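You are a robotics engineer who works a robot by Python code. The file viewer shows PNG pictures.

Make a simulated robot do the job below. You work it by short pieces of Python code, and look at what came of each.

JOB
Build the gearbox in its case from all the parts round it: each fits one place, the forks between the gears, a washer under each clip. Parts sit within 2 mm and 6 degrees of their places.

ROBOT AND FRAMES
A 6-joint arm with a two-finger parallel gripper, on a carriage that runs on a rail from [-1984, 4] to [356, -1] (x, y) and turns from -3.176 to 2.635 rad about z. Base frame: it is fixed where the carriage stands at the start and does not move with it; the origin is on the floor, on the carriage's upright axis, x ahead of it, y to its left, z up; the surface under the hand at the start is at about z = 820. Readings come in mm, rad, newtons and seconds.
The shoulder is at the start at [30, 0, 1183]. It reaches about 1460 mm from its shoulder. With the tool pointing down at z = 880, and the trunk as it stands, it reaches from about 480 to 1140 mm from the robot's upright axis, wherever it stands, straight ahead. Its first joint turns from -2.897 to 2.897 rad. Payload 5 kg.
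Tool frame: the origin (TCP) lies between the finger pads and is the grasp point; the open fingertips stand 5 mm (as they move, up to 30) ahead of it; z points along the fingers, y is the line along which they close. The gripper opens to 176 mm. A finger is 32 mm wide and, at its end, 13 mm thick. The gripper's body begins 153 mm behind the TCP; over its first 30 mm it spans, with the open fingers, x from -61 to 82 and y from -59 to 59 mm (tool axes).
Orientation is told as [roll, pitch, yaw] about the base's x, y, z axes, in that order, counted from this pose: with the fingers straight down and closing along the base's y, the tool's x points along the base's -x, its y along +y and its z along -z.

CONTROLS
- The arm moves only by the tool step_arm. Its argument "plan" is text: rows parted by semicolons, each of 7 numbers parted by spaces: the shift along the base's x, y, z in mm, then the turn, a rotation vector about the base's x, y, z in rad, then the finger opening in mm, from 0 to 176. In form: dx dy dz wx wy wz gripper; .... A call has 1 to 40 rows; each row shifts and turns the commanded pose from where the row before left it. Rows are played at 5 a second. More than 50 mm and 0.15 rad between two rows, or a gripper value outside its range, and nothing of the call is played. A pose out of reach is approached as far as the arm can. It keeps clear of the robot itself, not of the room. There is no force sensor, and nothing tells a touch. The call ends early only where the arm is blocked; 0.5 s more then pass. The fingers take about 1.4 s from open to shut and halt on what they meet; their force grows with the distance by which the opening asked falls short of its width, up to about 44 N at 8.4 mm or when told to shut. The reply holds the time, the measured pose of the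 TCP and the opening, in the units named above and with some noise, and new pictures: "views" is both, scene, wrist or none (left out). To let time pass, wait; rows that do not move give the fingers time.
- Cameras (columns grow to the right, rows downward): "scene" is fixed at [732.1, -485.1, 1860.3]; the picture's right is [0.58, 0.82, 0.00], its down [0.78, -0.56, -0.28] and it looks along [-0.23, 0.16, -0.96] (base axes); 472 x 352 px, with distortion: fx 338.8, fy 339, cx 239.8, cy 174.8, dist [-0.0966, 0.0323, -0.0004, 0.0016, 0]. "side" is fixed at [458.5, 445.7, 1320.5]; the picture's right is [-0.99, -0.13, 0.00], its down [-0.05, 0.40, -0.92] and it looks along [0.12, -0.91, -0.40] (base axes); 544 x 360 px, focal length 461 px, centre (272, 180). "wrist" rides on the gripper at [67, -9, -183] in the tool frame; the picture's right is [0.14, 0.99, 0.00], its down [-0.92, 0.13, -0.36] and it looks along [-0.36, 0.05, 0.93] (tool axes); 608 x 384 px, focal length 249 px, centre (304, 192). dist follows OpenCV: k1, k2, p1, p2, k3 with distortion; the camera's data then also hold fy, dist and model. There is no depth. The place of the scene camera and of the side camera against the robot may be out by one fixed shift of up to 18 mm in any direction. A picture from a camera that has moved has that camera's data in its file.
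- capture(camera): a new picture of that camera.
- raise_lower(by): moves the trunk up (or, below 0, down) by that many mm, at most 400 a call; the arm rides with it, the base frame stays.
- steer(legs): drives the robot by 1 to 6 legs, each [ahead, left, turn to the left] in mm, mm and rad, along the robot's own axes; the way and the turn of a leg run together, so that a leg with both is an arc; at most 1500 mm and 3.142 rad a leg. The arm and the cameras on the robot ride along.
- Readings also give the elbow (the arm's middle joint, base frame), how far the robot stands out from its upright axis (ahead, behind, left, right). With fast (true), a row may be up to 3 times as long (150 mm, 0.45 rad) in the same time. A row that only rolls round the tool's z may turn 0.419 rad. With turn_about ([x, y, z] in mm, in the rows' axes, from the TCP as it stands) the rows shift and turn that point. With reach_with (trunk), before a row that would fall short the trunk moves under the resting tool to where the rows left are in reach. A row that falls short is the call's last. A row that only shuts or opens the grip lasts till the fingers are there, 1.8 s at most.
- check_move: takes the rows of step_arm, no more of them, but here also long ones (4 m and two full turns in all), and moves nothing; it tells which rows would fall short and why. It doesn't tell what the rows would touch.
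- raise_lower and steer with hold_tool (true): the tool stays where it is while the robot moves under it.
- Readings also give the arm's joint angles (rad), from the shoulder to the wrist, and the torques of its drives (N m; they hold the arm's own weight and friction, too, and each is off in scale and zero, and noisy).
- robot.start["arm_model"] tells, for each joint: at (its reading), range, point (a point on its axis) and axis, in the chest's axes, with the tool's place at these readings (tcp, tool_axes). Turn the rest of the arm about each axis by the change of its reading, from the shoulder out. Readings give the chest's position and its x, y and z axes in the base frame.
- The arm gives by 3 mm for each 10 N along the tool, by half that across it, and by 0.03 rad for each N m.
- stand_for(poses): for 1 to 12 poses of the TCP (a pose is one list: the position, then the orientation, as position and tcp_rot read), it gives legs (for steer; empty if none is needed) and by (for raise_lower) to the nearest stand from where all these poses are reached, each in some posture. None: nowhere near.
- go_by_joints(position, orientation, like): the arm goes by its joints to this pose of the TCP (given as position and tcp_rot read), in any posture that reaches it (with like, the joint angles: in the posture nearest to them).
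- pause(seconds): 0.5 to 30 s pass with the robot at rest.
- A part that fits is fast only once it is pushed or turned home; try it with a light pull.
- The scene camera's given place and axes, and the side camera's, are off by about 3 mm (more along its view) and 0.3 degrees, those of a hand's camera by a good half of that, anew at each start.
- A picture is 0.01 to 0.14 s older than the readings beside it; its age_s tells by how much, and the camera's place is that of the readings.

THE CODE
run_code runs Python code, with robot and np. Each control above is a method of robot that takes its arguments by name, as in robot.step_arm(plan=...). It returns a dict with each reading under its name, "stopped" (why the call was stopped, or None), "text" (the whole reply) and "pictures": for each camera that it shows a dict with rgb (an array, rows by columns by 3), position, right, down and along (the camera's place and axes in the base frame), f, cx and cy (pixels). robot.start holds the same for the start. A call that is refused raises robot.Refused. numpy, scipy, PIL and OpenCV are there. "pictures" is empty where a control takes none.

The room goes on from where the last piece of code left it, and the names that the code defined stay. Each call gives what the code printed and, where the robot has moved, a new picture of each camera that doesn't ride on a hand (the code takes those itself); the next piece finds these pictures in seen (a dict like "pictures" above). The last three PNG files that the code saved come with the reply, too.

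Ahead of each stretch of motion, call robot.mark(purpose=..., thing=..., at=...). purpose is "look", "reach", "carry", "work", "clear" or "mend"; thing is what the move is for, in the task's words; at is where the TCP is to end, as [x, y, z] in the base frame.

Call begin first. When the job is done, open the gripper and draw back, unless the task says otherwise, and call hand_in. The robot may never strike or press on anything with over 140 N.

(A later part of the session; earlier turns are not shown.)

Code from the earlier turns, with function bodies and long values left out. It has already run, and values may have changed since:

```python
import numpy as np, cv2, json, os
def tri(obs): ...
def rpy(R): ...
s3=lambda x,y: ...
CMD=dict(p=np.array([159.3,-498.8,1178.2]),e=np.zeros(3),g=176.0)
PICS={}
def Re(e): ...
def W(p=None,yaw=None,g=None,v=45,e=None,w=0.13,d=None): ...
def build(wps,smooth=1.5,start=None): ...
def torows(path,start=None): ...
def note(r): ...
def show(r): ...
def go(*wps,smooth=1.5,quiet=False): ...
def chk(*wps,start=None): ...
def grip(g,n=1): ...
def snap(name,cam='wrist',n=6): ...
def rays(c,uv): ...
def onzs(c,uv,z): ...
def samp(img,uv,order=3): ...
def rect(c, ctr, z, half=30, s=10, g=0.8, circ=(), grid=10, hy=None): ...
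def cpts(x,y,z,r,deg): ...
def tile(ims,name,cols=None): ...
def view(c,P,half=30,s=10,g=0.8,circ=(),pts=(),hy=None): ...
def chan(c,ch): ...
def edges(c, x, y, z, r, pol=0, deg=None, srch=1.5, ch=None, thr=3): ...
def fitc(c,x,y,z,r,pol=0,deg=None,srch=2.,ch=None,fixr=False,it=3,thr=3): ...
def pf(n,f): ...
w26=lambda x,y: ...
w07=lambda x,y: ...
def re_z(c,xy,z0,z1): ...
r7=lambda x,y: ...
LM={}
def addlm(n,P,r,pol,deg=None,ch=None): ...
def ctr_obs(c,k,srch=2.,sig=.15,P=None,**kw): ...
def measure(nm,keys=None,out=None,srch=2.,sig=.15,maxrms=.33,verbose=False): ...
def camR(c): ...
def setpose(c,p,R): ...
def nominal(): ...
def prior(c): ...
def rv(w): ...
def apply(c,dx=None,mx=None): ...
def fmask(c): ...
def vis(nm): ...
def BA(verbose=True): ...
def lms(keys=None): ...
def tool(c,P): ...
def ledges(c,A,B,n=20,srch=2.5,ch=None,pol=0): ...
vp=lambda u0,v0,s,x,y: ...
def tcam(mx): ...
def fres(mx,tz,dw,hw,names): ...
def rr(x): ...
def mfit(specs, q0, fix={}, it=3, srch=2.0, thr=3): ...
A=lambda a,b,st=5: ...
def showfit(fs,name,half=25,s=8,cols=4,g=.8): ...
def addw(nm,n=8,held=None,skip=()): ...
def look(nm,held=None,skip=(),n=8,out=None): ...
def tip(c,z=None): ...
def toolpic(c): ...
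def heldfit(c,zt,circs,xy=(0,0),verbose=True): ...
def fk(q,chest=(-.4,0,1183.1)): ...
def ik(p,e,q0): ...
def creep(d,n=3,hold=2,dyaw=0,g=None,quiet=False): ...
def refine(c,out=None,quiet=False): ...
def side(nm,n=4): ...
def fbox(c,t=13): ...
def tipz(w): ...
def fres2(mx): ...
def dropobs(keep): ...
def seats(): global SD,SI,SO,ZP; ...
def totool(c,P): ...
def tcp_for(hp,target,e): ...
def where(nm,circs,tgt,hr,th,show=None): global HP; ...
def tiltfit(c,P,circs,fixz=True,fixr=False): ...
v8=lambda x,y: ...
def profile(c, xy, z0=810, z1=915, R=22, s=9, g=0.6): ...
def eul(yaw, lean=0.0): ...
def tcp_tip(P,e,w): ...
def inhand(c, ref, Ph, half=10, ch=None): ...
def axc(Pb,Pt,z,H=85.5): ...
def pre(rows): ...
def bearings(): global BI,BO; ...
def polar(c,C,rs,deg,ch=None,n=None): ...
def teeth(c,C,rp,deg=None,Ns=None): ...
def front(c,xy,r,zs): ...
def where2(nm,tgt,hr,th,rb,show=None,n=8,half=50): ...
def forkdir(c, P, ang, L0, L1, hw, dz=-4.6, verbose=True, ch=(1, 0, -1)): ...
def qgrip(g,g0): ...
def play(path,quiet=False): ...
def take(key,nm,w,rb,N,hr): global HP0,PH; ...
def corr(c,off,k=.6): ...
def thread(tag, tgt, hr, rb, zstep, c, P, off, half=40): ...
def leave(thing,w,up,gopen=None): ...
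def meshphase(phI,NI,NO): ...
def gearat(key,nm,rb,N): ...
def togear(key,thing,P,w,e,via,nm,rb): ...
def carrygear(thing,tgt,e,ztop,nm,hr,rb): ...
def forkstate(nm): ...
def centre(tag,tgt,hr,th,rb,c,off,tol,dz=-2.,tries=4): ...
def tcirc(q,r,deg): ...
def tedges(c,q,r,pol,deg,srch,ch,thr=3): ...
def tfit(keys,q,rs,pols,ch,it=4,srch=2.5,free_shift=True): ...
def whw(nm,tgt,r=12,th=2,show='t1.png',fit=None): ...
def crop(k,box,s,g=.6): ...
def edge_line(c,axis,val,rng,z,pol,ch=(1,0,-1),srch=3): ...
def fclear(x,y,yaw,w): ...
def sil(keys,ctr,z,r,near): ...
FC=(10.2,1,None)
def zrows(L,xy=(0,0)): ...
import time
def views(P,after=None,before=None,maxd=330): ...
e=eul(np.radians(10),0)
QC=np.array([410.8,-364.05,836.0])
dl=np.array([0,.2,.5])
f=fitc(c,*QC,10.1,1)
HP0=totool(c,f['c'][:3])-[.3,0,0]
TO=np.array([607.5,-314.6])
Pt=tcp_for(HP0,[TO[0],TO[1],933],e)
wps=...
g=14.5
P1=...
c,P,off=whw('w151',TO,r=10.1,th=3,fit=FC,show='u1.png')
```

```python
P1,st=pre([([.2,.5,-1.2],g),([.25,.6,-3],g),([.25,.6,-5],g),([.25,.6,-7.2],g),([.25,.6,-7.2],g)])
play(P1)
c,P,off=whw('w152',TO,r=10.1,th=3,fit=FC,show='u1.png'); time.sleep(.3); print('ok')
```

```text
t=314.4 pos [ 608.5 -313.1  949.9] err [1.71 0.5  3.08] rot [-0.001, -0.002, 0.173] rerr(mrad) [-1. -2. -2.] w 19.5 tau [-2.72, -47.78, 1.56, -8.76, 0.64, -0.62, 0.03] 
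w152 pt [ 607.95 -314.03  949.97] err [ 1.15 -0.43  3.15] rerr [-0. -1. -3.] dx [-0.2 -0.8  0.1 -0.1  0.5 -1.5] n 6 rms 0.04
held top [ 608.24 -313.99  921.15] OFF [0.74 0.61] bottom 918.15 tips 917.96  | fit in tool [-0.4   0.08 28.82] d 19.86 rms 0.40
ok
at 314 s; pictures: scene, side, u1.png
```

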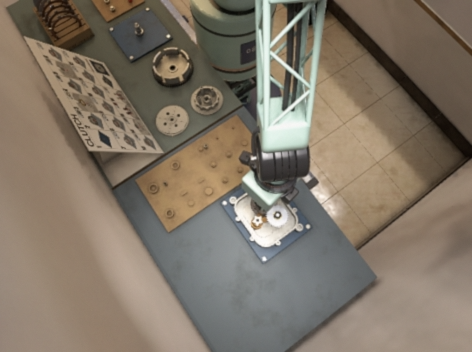

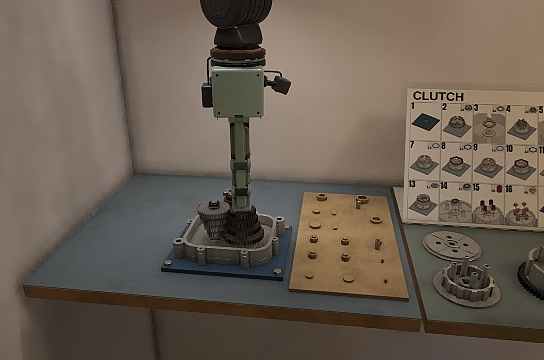

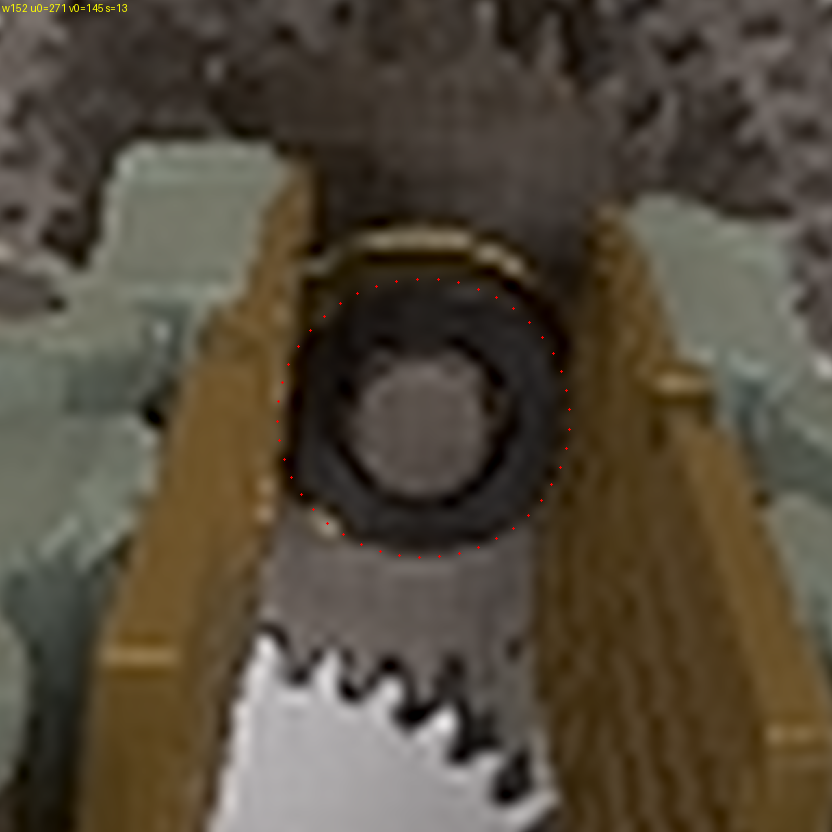

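```python
robot.mark(purpose='work',thing='clip',at=[607.5,-314.6,952.8])
play(zrows([(949.8,14.5),(950.2,25),(954.5,25),(954.8,14),(954.8,14),(952,14),(948,14),(944,14),(941,14),(941,14)],(-.4,-.5)))
c=look('w153'); print('tip',tip(c),'w',c['w'])
# dowel 1 and 2 from the pictures at hand
for nm,q in (('dow1',[349.5,-353.5,842.5,5.]),('dow2',[378.3,-521.2,842.5,5.])):
    vs=[v[0] for v in views(np.array(q[:3]),maxd=330) if v[2]<38]; print(nm,vs)
P=np.r_[TO,920]
view(c,P,24,14,g=.5,circ=[(*TO,923.5,4.6),(*TO,917.8,12)]).save('u1.png')
tile([view(PICS[k],[349.5,-353.5,840],25,9,g=.7) for k in ['w95','w104','w116','w132','w147','w149']]+[view(PICS[k],[378.3,-521.2,838],25,9,g=.7) for k in ['w71','w147']],'u2.png',4); time.sleep(.3); print('ok')
```

```text
t=317.1 pos [ 606.6 -314.8  951.9] err [ 0.21 -0.7  10.9 ] rot [-0.001, -0.002, 0.174] rerr(mrad) [-1. -2. -1.] w 14.8 tau [1.3, -32.63, 1.6, -5.02, 0.4, -1.45, 0.06] 
w153 pt [ 607.53 -314.89  953.1 ] err [ 1.14 -0.79 12.1 ] rerr [ 0. -2. -2.] dx [ 1.2  0.6  0.6  0.4 -0.4 -1.5] n 7 rms 0.04
tip [ 607.61 -314.88  921.54] w 14.8
dow1 ['w1', 'w46', 'w47', 'w48', 'w71', 'w72', 'w95', 'w96', 'w97', 'w98', 'w104', 'w105', 'w106', 'w107', 'w108', 'w109', 'w110', 'w111', 'w112', 'w113', 'w114', 'w115', 'w116', 'w117', 'w118', 'w119', 'w132', 'w133', 'w134', 'w147', 'w148', 'w149']
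dow2 ['w1', 'w21', 'w22', 'w23', 'w46', 'w47', 'w48', 'w71', 'w72', 'w147', 'w148', 'w149']
ok
at 317 s; pictures: scene, side, u1.png, u2.png
```

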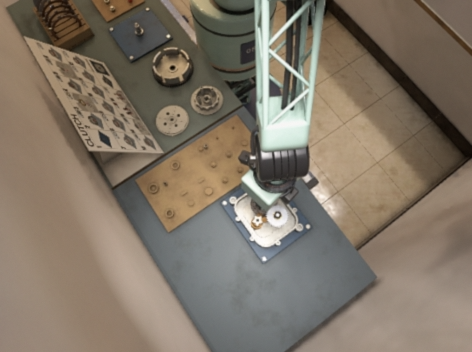

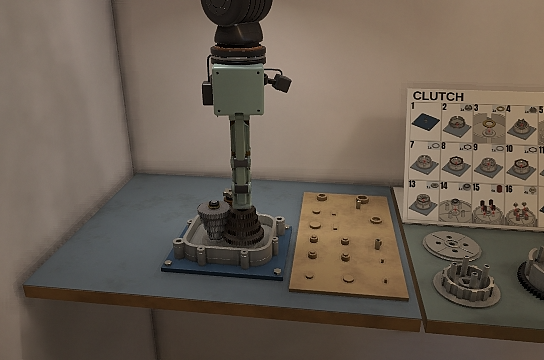

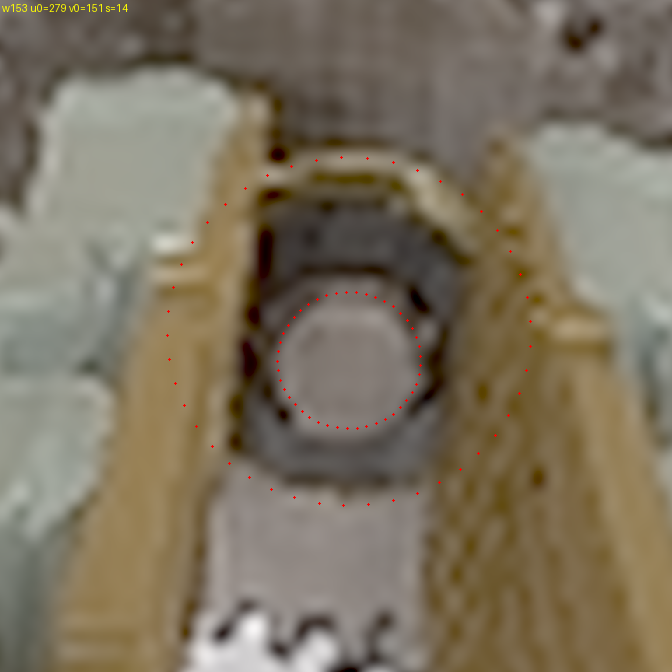

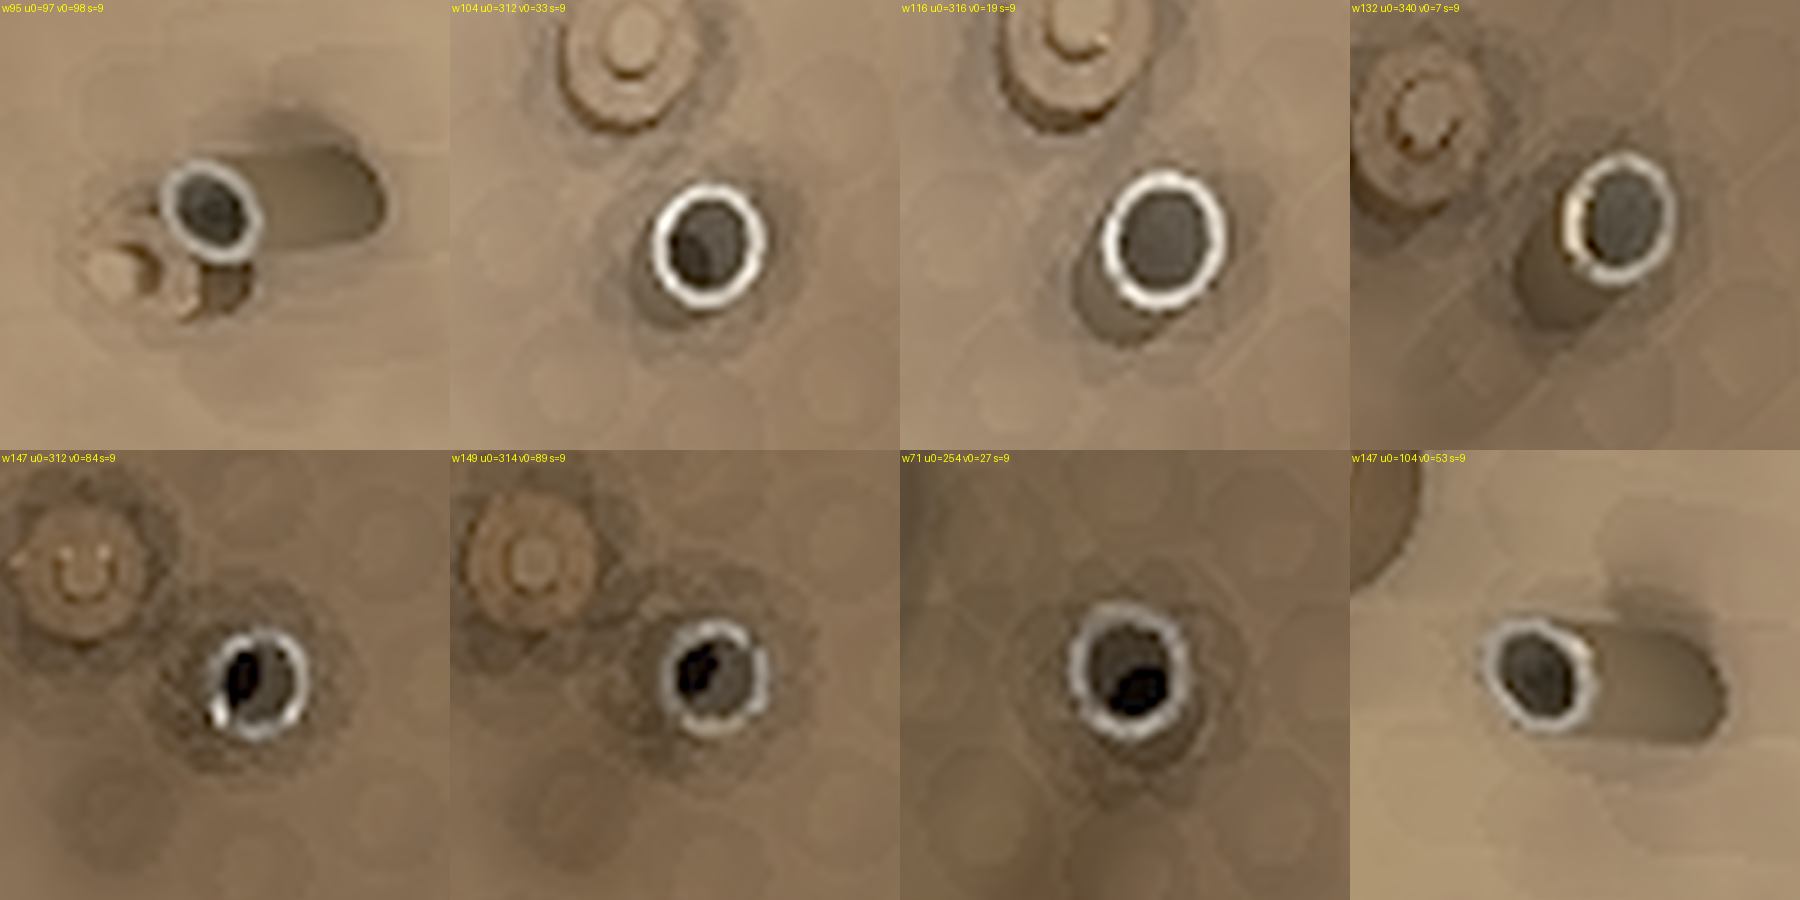

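```python
fd1=mfit([(k,'r',None) for k in ['w46','w71','w95','w104','w116','w118','w132','w147']],[349.5,-353.5,842.5,4.3],srch=2.5); pf('dow1 ridge',fd1)
fd2=mfit([(k,'r',None) for k in ['w21','w46','w71','w147','w149']],[378.3,-521.2,842.5,4.3],srch=2.5); pf('dow2 ridge',fd2)
fo=mfit([(k,-1,None) for k in ['w95','w104','w116','w132']],[*fd1['c'][:3],5.],fix={0:fd1['c'][0],1:fd1['c'][1],2:fd1['c'][2]},srch=1.2); pf('dow1 outer',fo)
ob=[(PICS['w95'],(97+112/9,98+270/9)),(PICS['w104'],(312+(633-450)/9,33+42/9)),(PICS['w132'],(340+(1425-1350)/9,7+108/9)),(PICS['w147'],(312+85/9,84+(570-450)/9))]
print('pin top',tri([(c,np.array(uv)-.5) for c,uv in ob]))
tile([rect(PICS[k],[345,-358],fd1['c'][2],25,9,g=.7,grid=5) for k in ['w104','w147']]+[view(PICS['d143'],[345,-358,832],16,14,g=.7)],'u1.png')
ks=[v[0] for v in views(np.array([721.56,-272.8,859.6]),maxd=330) if v[2]<9]; print(ks)
ks2=[v[0] for v in views(np.array([545.05,-382.46,859.6]),maxd=330) if v[2]<12]; print(ks2)
tile([view(PICS[k],[721.56,-272.8,859.6],16,12,g=.6) for k in ks[:4]]+[view(PICS[k],[545.05,-382.46,859.6],16,12,g=.6) for k in ks2[:8]],'u2.png',4)
time.sleep(.3); print('ok')
```

```text
dow1 ridge [ 348.37 -352.55  841.78    4.27] d=8.55 rms 0.56 349
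dow2 ridge [ 378.16 -521.05  843.92    4.05] d=8.10 rms 0.32 360
dow1 outer [ 348.37 -352.55  841.78    4.86] d=9.72 rms 0.57 181
pin top (array([ 344.42, -368.96,  835.95]), [array([0.1, 0. ]), array([ 0.4, -0.9]), array([0.2, 0.7]), array([-0. ,  0.1])])
['w80', 'w81', 'w81b', 'w82a', 'w82c', 'w82d']
['w2', 'w57', 'w89', 'w90c0', 'w90c1', 'w90c2', 'w90c3', 'w91', 'w92', 'w93', 'w94', 'w150', 'w151', 'w152', 'w153']
ok
at 317 s; pictures: u1.png, u2.png
```

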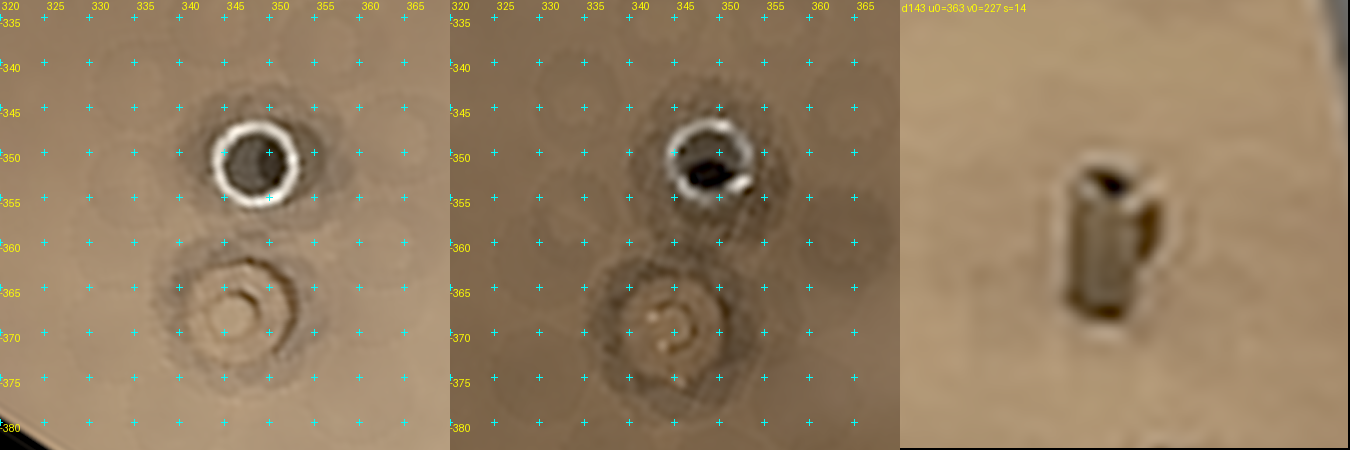

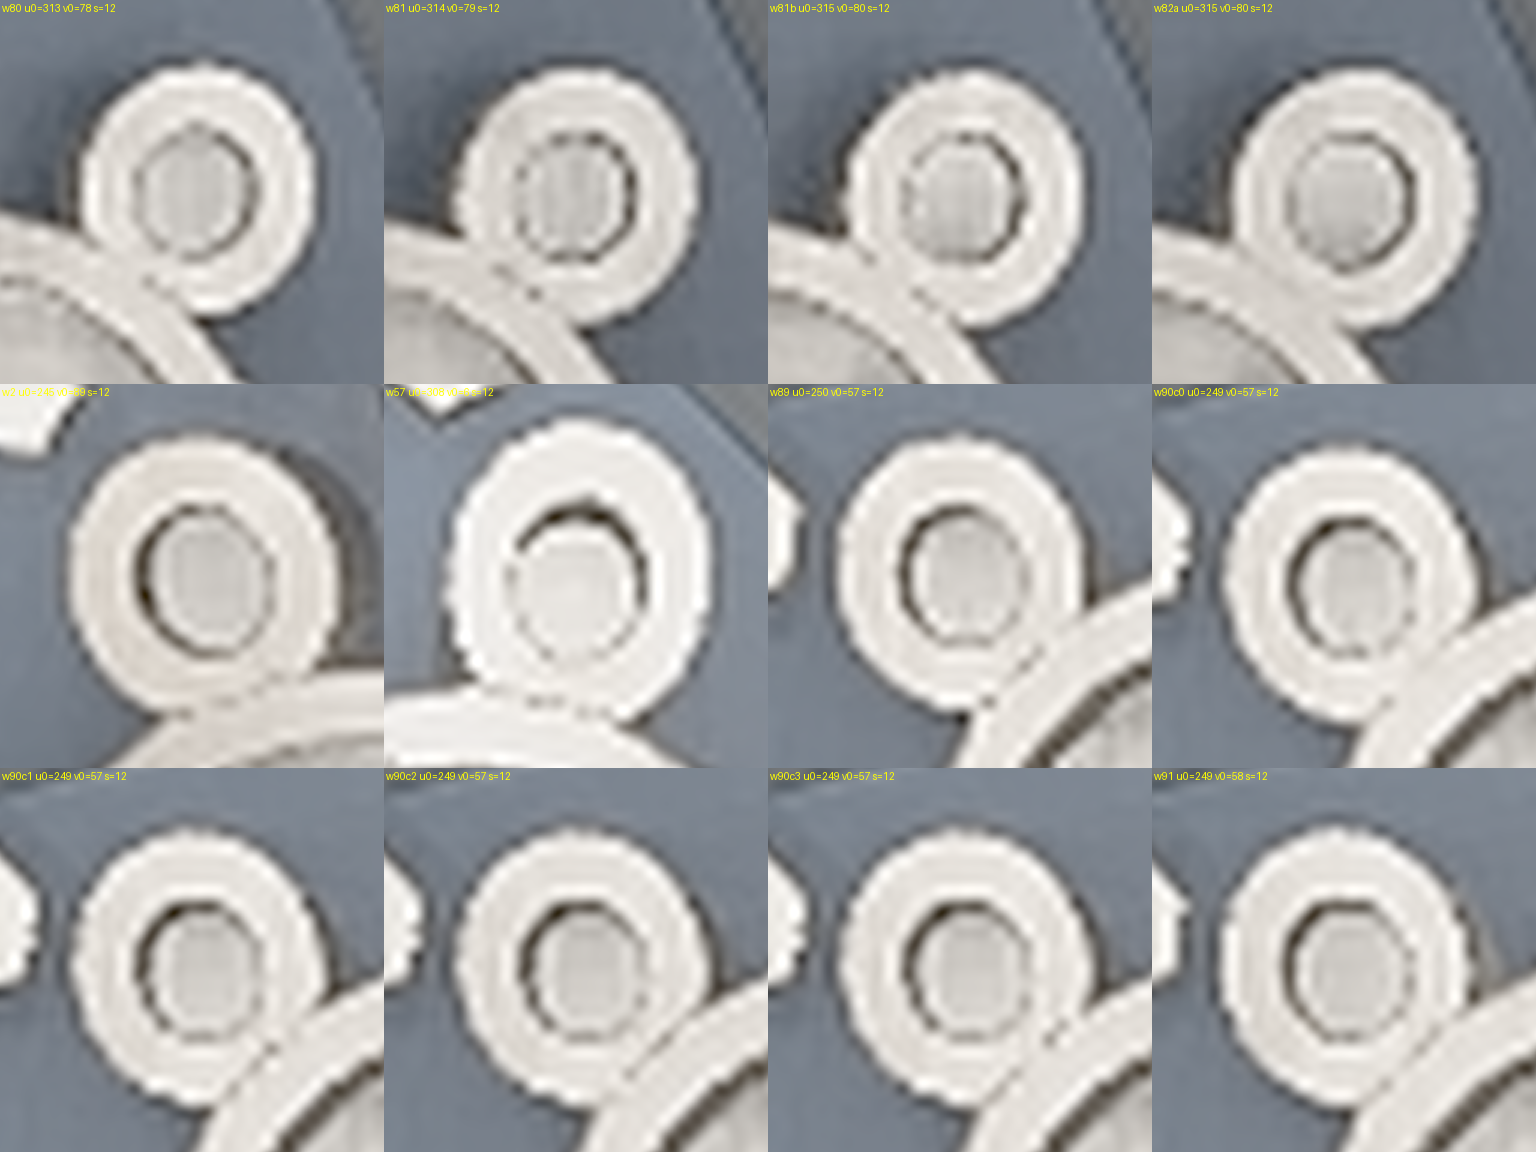

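```python
fd1=mfit([(k,'r',None) for k in ['w46','w71','w95','w104','w116','w118','w132','w147']],[348.8,-350.9,843.5,4.1],srch=2.); pf('dow1 ridge',fd1)
D1=fd1['c'][:3].copy()
robot.mark(purpose='clear',thing='clip',at=[606.4,-314.1,972.0])
P1=zrows([(946,14),(952,14),(957,14),(964,14)])
st=dict(p=P1[-1,:3].copy(),e=P1[-1,3:6].copy(),g=14.)
P1=np.r_[P1,build([W(d=[0,0,8],g=24,v=10)],.5,st)]; st=dict(p=P1[-1,:3].copy(),e=P1[-1,3:6].copy(),g=24.)
e=eul(np.radians(65),0); HPD=np.array([4.,0,tipz(10)+.8-9.])
Pg=tcp_for(HPD,D1,e); P=Pg+[0,0,20]
wps=[W(p=[500,-335,972],yaw=np.radians(33),v=45),W(p=[P[0]+15,P[1]+2,940],yaw=np.radians(60),v=45),W(p=P+[0,0,12],e=e,v=25),W(p=P,v=12)]
t=chk(*wps,W(p=Pg)); print(t); assert 'every row is in reach' in t
play(P1,True)
c=look('w154')
robot.mark(purpose='reach',thing='dowel',at=list(np.round(Pg,1)))
go(*wps)
c2=look('w155')
f=fitc(c2,*D1,4.1,'r',srch=3); pf('dow1',f); print(totool(c2,f['c'][:3]),'want',HPD)
tile([view(c,[*TO,919],30,13,g=.6),view(c2,D1,30,13,circ=[f['c']],pts=[fbox(c2)])],'u1.png'); time.sleep(.3); print('ok')
```

```text
dow1 ridge [ 348.82 -351.17  844.04    4.13] d=8.25 rms 0.26 576
every row is in reach
w154 pt [ 606.55 -313.56  971.24] err [ 0.16  0.54 -0.76] rerr [-0. -3. -1.] dx [-0.3  0.1  0.2  0.8 -1.3 -1.4] n 7 rms 0.06
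t=321.3 pos [ 353.4 -348.7  884.4] err [ 2.89 -1.15 -2.47] rot [0.0, 0.001, 1.133] rerr(mrad) [-1.  0. -1.] w 23.7 tau [-0.25, -46.24, 1.01, -3.19, 0.7, -0.04, -0.19] 
w155 pt [ 351.41 -348.49  884.88] err [ 0.9  -0.95 -1.99] rerr [ 0.  1. -1.] dx [-0.8  1.   0.2  0.9  0.4  0.5] n 3 rms 0.14
dow1 [ 348.78 -351.53  844.04    4.07] d=8.15 rms 0.16 72
[ 3.86  1.06 40.84] want [ 4.    0.   22.83]
ok
at 321 s; pictures: scene, side, u1.png
```

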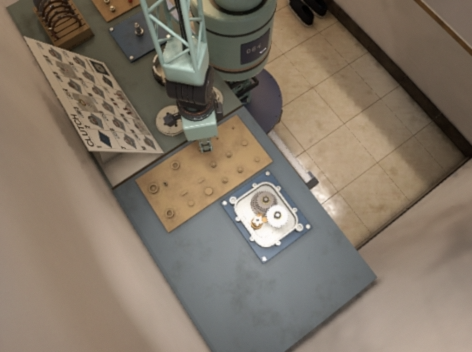

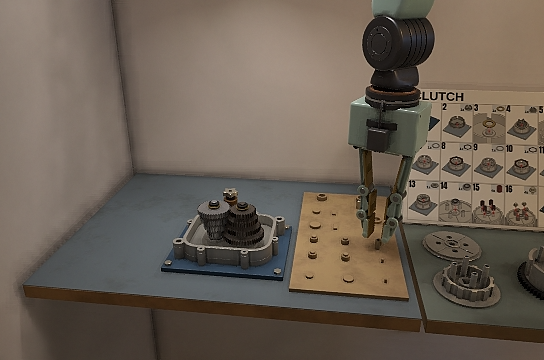

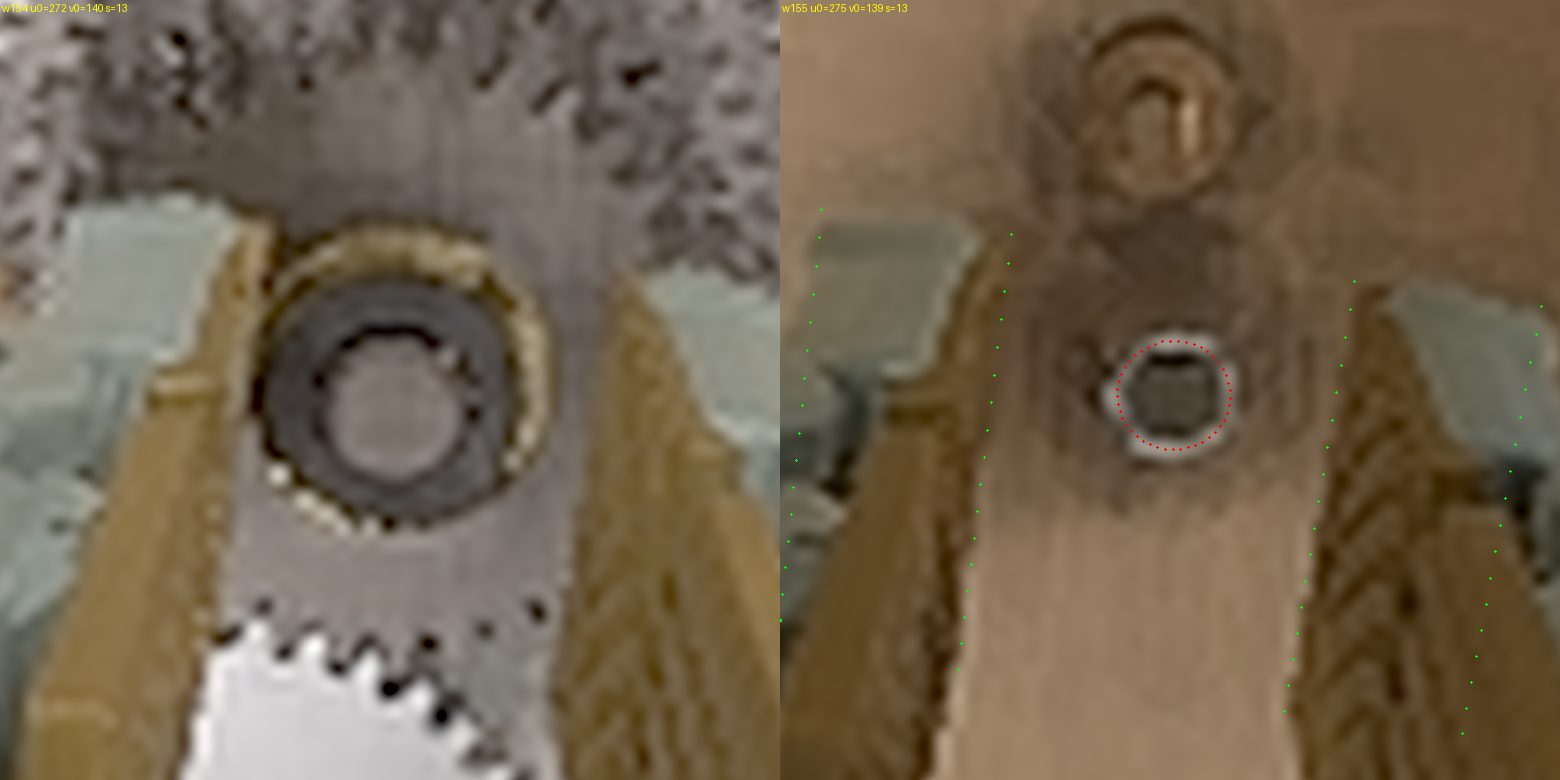

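```python
D1=np.array([348.8,-351.3,843.8])
dl=c2['Rt']@(totool(c2,np.r_[f['c'][:2],843.8])-HPD); dl[:2]+=.4*c2['err'][:2]; dl[2]+=.4*c2['err'][2]; print(dl)
P1,st=pre([(dl*.25,24),(dl*.65,17),(dl,17),(dl,17)])
play(P1)
c=look('w156'); f=fitc(c,*D1,4.1,'r',srch=3); pf('dow1',f); print(totool(c,f['c'][:3]),'want',HPD)
view(c,D1,30,13,circ=[f['c']],pts=[fbox(c)]).save('u1.png'); time.sleep(.3); print('ok')
```

```text
[ -0.56   0.2  -19.04]
t=322.3 pos [ 349.2 -347.1  868. ] err [-0.75  0.24  0.17] rot [0.0, 0.001, 1.133] rerr(mrad) [-1.  0. -1.] w 17.0 tau [-0.14, -45.36, 0.23, -4.09, 0.49, -0.47, -0.07] 
w156 pt [ 348.67 -347.79  867.72] err [-1.28 -0.45 -0.11] rerr [ 1.  1. -1.] dx [-0.5 -0.  -0.2  0.9  1.4  0.6] n 3 rms 0.16
dow1 [ 349.15 -351.32  843.8     4.06] d=8.12 rms 0.40 67
[ 3.   -1.96 23.92] want [ 4.    0.   22.83]
ok
at 322 s; pictures: scene, side, u1.png
```

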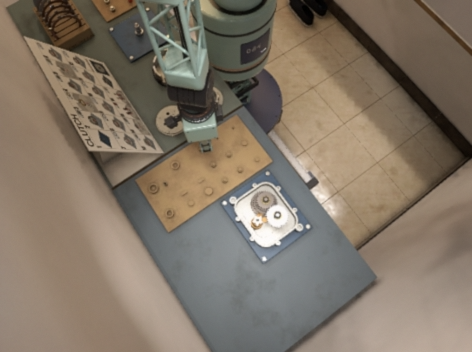

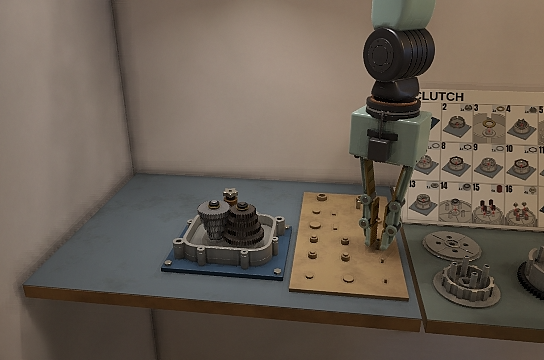

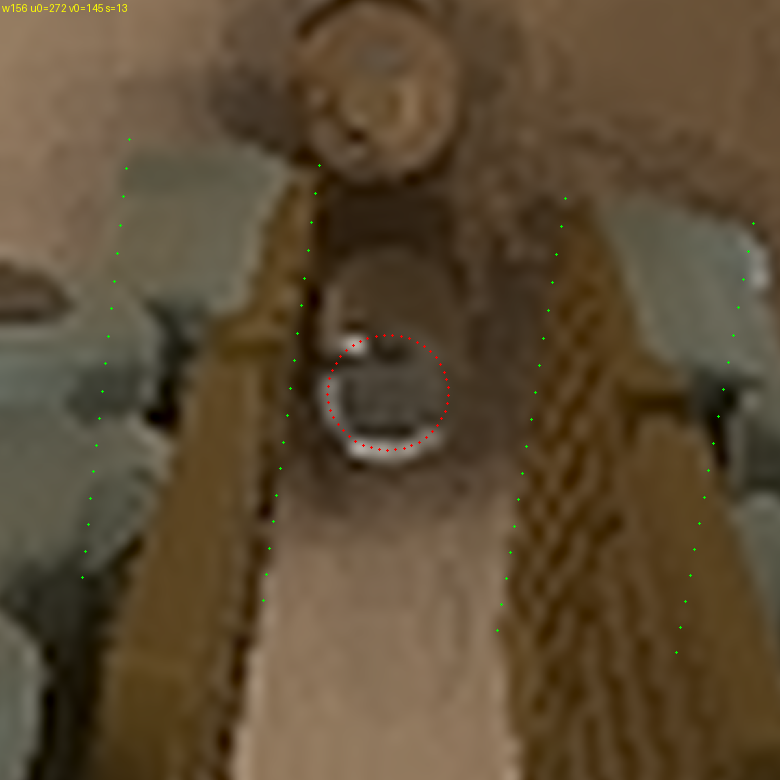

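```python
dl=c['Rt']@np.array([-.5,-1.6,1.0])
P1,st=pre([(dl*.6,17),(dl,17),(dl*1.001,13),(dl,3),(dl,3)])
play(P1)
c=look('w157'); q=tool(c,[3.5,0,23])[0]; f=fitc(c,q[0],q[1],843.8,4.1,'r',srch=2.5); pf('dow1',f); HP0=totool(c,f['c'][:3]); print(HP0)
d=side('d157',8)
tile([view(c,D1,30,13,circ=[f['c']],pts=[fbox(c)]),view(d,D1,20,19.5)],'u1.png'); time.sleep(.3); print('ok')
```

```text
t=323.8 pos [ 352.4 -347.2  866.2] err [ 0.79  0.37 -0.63] rot [0.0, 0.001, 1.133] rerr(mrad) [-1.  0. -1.] w 9.8 tau [0.7, -47.12, 0.51, -2.21, 0.33, -0.47, 0.04] 
w157 pt [ 351.29 -347.29  866.38] err [-0.33  0.27 -0.45] rerr [ 1.  2. -1.] dx [-0.3  0.6 -0.4  1.4  1.4  0.7] n 3 rms 0.20
dow1 [ 349.04 -351.13  843.8     4.56] d=9.11 rms 0.42 51
[ 4.43  0.36 22.58]
ok
at 324 s; pictures: scene, side, u1.png
```

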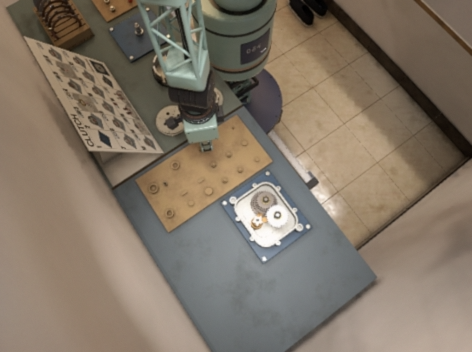

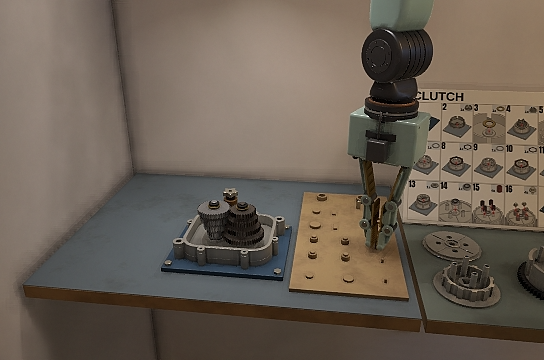

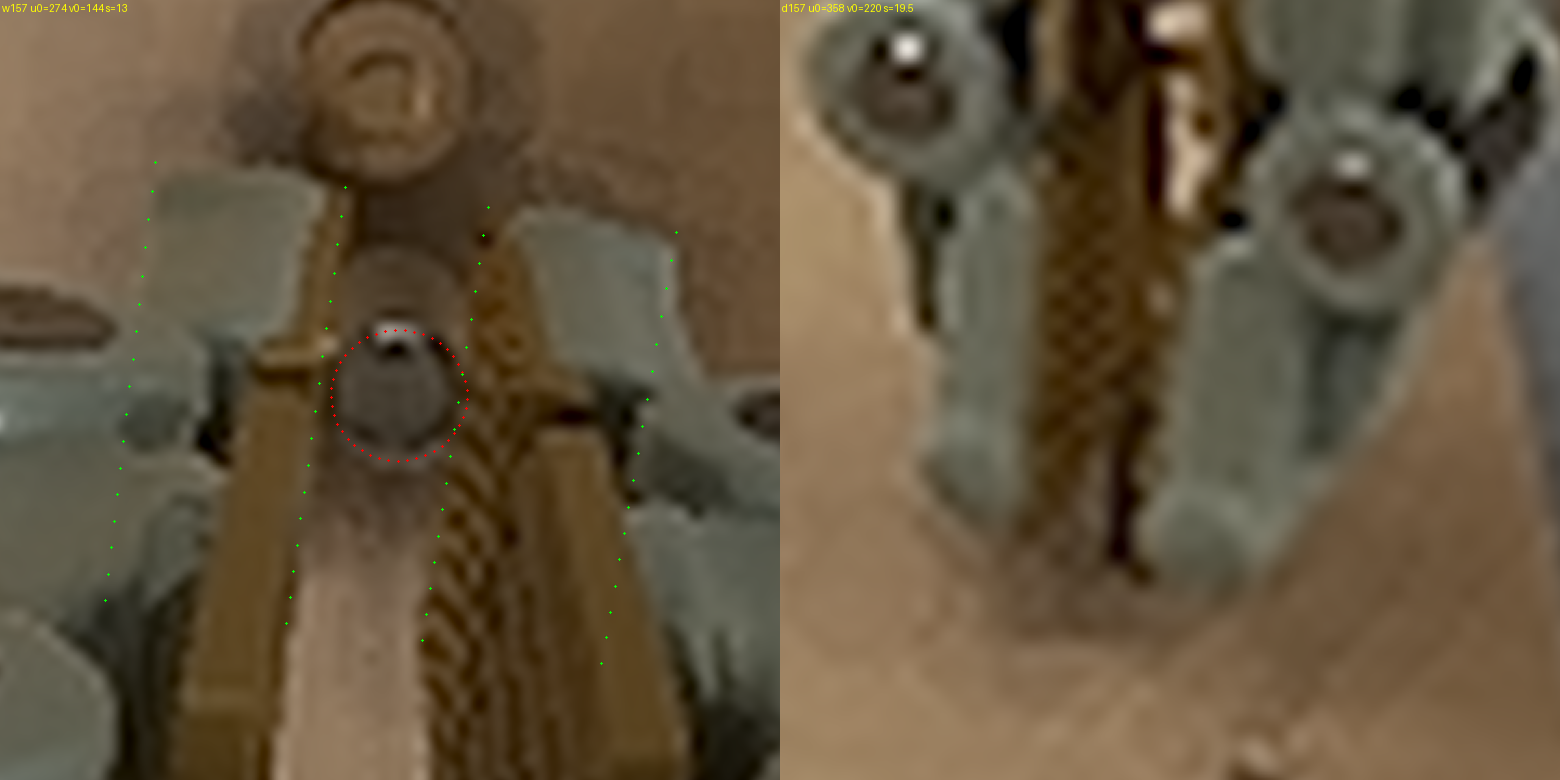

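```python
HP0=np.array([4.45,0,22.6]); DL=20.2
BR=np.array(LM['bossR']['P']); BL=np.array(LM['bossL']['P']); print(BR,BL)
Pt=tcp_for(HP0,[BR[0],BR[1],859.65+DL+9],e)
robot.mark(purpose='carry',thing='dowel',at=list(np.round(tcp_for(HP0,[BR[0],BR[1],870],e),1)))
wps=[W(d=[0,0,6],v=6),W(d=[2,2,22],v=22),W(p=[430,-332,955],v=45),W(p=[530,-308,982],v=48),W(p=[690,-272,982],v=48),W(p=[Pt[0]+2,Pt[1]+1,965],v=35),W(p=Pt+[0,0,10],v=25),W(p=Pt,v=10)]
t=chk(*wps); print(t); assert 'every row is in reach' in t
go(*wps)
def whd(nm,B,show='u1.png'):
    c=look(nm,held=(5.5,HP0[2]-1,HP0[2]+DL)); Pb=tool(c,HP0+[0,0,DL])[0]; off=Pb[:2]-B[:2]
    print('dowel bottom',Pb,'OFF',off,'tips %.2f'%tip(c)[2])
    try:
        f=fitc(c,*B,10.7,-1,deg=np.degrees(CMD['e'][2])+np.r_[-22:23:3,158:203:3],srch=2,fixr=True); pf('boss rim',f)
    except Exception as ex: print(ex)
    if show: view(c,Pb,32,13,g=.6,circ=[(*B,5.3),(*B,10.7)],pts=[cpts(*Pb,5,np.arange(0,360,10.)),cpts(*tool(c,HP0)[0],5,np.arange(0,360,10.))]).save(show)
    time.sleep(.3)
    return c,Pb,off
LM['bossR']['alive']=False
c,Pb,off=whd('w158',BR); print('ok')
```

```text
[ 721.56 -272.81  859.67] [ 545.05 -382.46  859.65]
every row is in reach
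t=327.3 pos [ 723.9 -269.7  911.7] err [ 0.46 -0.93  0.25] rot [0.002, 0.001, 1.133] rerr(mrad) [-0.  2. -1.] w 9.8 tau [-0.48, -60.3, 2.33, -12.81, 0.24, -0.04, 0.07] 
w158 pt [ 723.26 -269.22  910.8 ] err [-0.18 -0.45 -0.65] rerr [ 1.  0. -2.] dx [ 0.1  1.   0.1  0.6 -1.3 -1. ] n 5 rms 0.04
dowel bottom [ 721.37 -273.22  868.  ] OFF [-0.19 -0.41] tips 879.79
boss rim [ 721.44 -272.27  859.67   10.7 ] d=21.40 rms 0.60 27
ok
at 327 s; pictures: scene, side, u1.png
```

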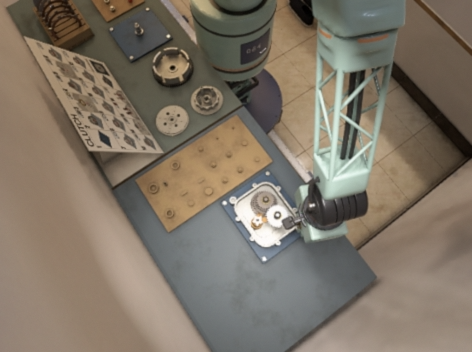

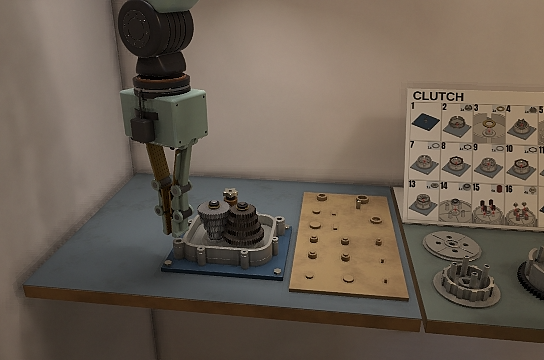

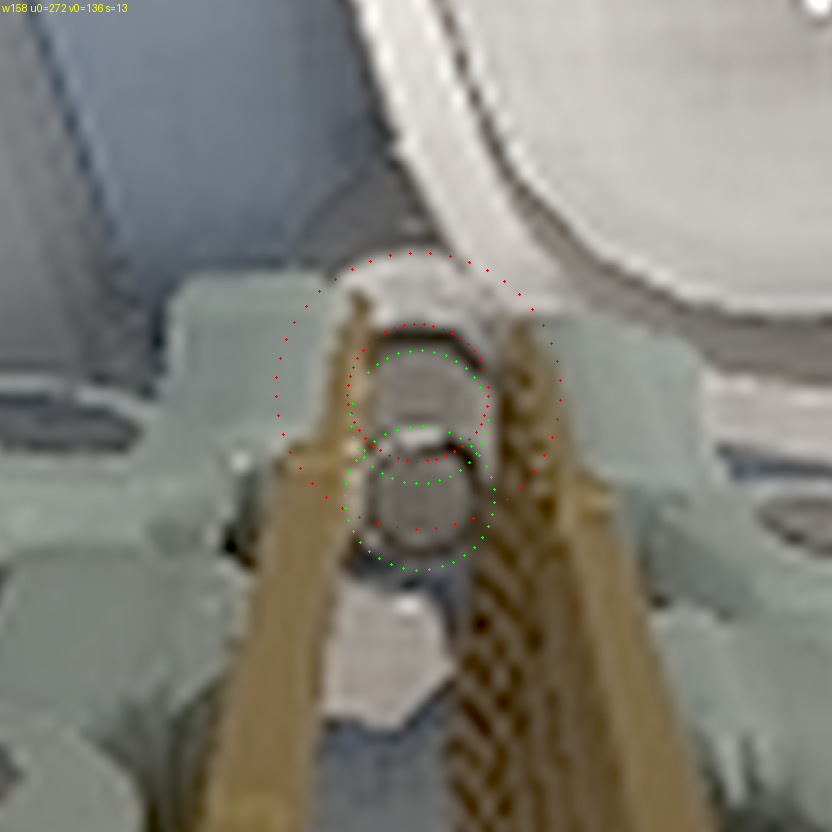

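```python
creep([0,.5,-6.5],3,1)
c,Pb,off=whd('w159',BR); print('ok')
```

```text
t=328.4 pos [ 724.2 -268.6  904.2] err [ 0.76 -0.33 -0.75] rot [0.0, 0.001, 1.133] rerr(mrad) [-1.  0. -1.] w 9.8 tau [0.55, -59.31, 1.49, -13.06, 0.41, -0.58, 0.08] 
w159 pt [ 724.55 -268.78  904.39] err [ 1.11 -0.51 -0.56] rerr [ 0. -0. -2.] dx [ 0.6  0.8  0.1  0.5 -0.5 -0.5] n 5 rms 0.03
dowel bottom [ 722.68 -272.8   861.59] OFF [1.12 0.  ] tips 873.38
boss rim [ 722.73 -273.3   859.67   10.7 ] d=21.40 rms 0.33 27
ok
at 328 s; pictures: scene, side, u1.png
```

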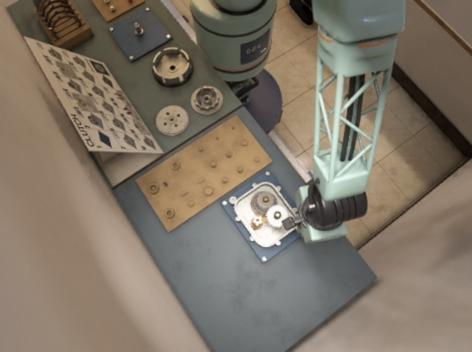

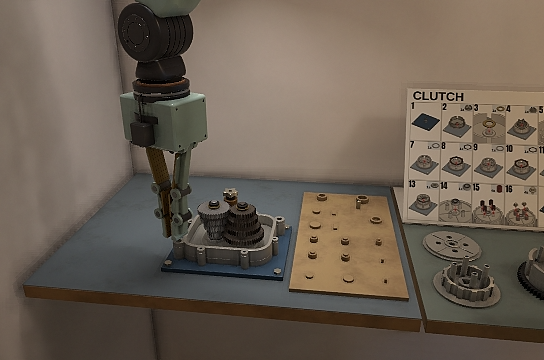

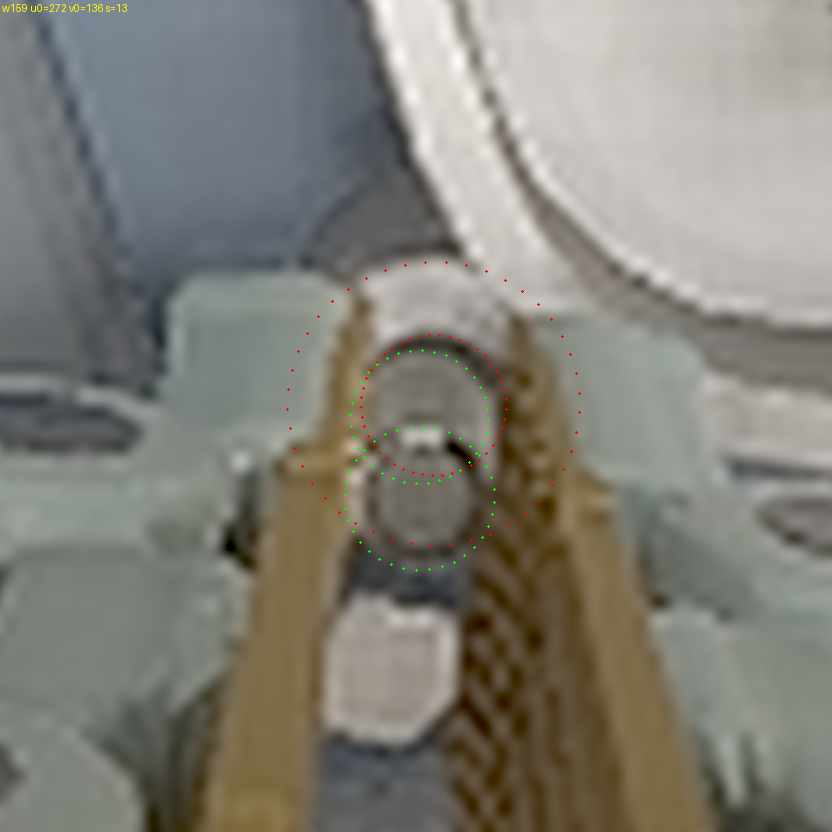

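```python
creep([-1.0,0,-.7],2,1)
c,Pb,off=whd('w160',BR)
if np.hypot(*off)<.55:
    creep([*(-off*.5),-4],4,1)
    c,Pb,off=whd('w161',BR)
print('ok')
```

```text
t=329.1 pos [ 723.1 -267.2  905.6] err [0.66 1.07 1.35] rot [0.0, 0.001, 1.133] rerr(mrad) [-1.  0. -1.] w 9.8 tau [1.3, -60.84, 1.38, -13.55, 0.31, -0.26, 0.04] 
w160 pt [ 723.85 -268.19  904.52] err [1.41 0.09 0.27] rerr [-0. -1. -2.] dx [ 1.   0.4 -0.   0.3 -1.4 -0.8] n 5 rms 0.05
dowel bottom [ 722.02 -272.22  861.72] OFF [0.47 0.58] tips 873.51
boss rim [ 721.83 -272.82  859.67   10.7 ] d=21.40 rms 0.40 26
ok
at 329 s; pictures: scene, side, u1.png
```

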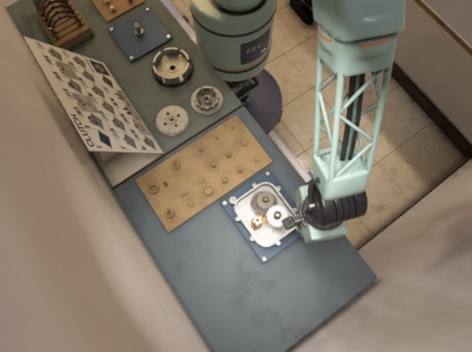

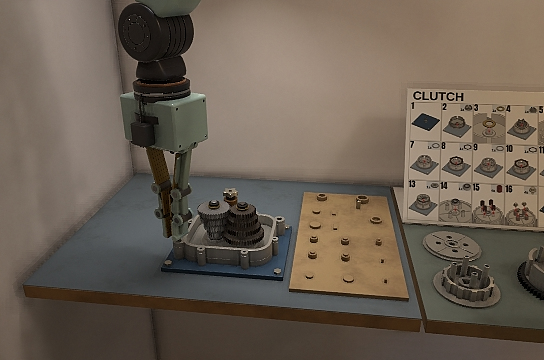

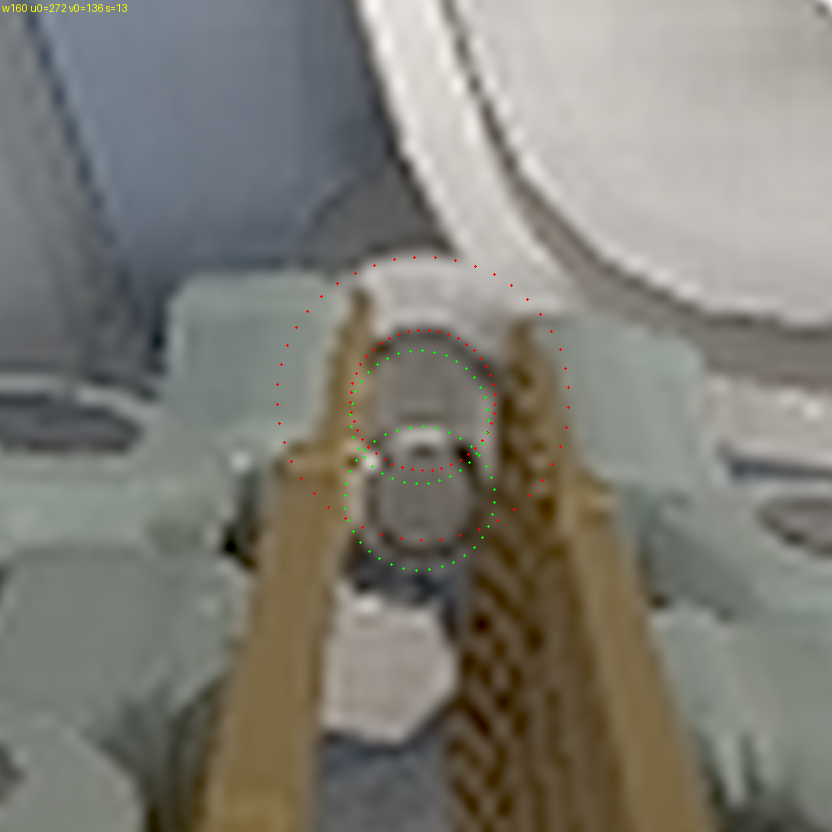

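```python
g=3
P1,st=pre([([-.45,-.4,-.6],g),([-.5,-.45,-1.5],g),([-.5,-.45,-2.5],g),([-.5,-.45,-3.5],g),([-.5,-.45,-5],g),([-.5,-.45,-5],g)])
play(P1)
c,Pb,off=whd('w161',BR); print('ok')
```

```text
t=330.6 pos [ 723.9 -268.4  898.2] err [ 1.96  0.32 -1.05] rot [0.002, -0.001, 1.133] rerr(mrad) [ 2.  1. -1.] w 9.8 tau [1.93, -61.29, 1.3, -11.84, 0.18, -0.08, -0.06] 
w161 pt [ 723.35 -269.02  898.3 ] err [ 1.42 -0.3  -0.95] rerr [ 2. -1. -2.] dx [ 0.3  0.3 -0.   0.4 -1.8 -0.8] n 5 rms 0.07
dowel bottom [ 721.52 -272.95  855.49] OFF [-0.04 -0.14] tips 867.29
boss rim [ 719.2  -272.16  859.67   10.7 ] d=21.40 rms 0.42 22
ok
at 331 s; pictures: scene, side, u1.png
```

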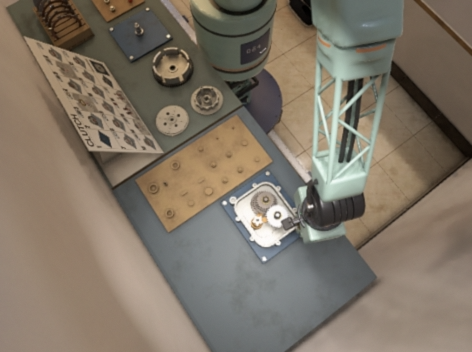

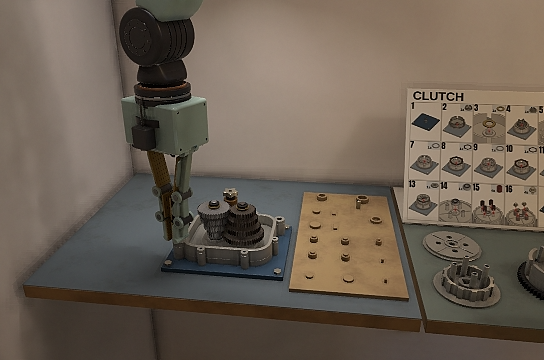

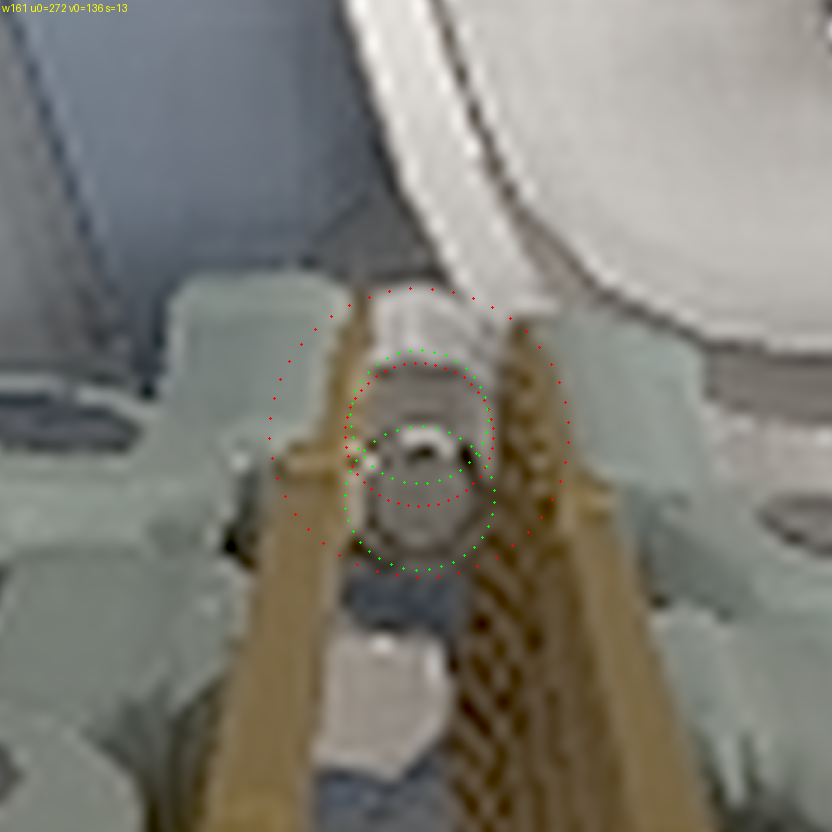

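```python
robot.mark(purpose='work',thing='dowel',at=[723.3,-268.9,892.5])
creep([0,0,-12],5,1)
c,Pb,off=whd('w162',BR); print('ok')
```

```text
t=331.8 pos [ 723.6 -268.9  894.1] err [ 1.66 -0.18  6.85] rot [-0.005, -0.003, 1.132] rerr(mrad) [ 1. -6. -2.] w 9.8 tau [3.51, -50.57, 1.75, -6.51, -0.1, 0.35, -0.33] 
w162 pt [ 723.12 -268.96  893.66] err [ 1.18 -0.24  6.41] rerr [ 0. -5. -2.] dx [ 0.5  0.2 -0.1  0.  -0.2  0.5] n 5 rms 0.06
dowel bottom [ 721.44 -272.98  850.85] OFF [-0.12 -0.17] tips 862.65
boss rim [ 723.22 -273.17  859.67   10.7 ] d=21.40 rms 0.26 27
ok
at 332 s; pictures: scene, side, u1.png
```

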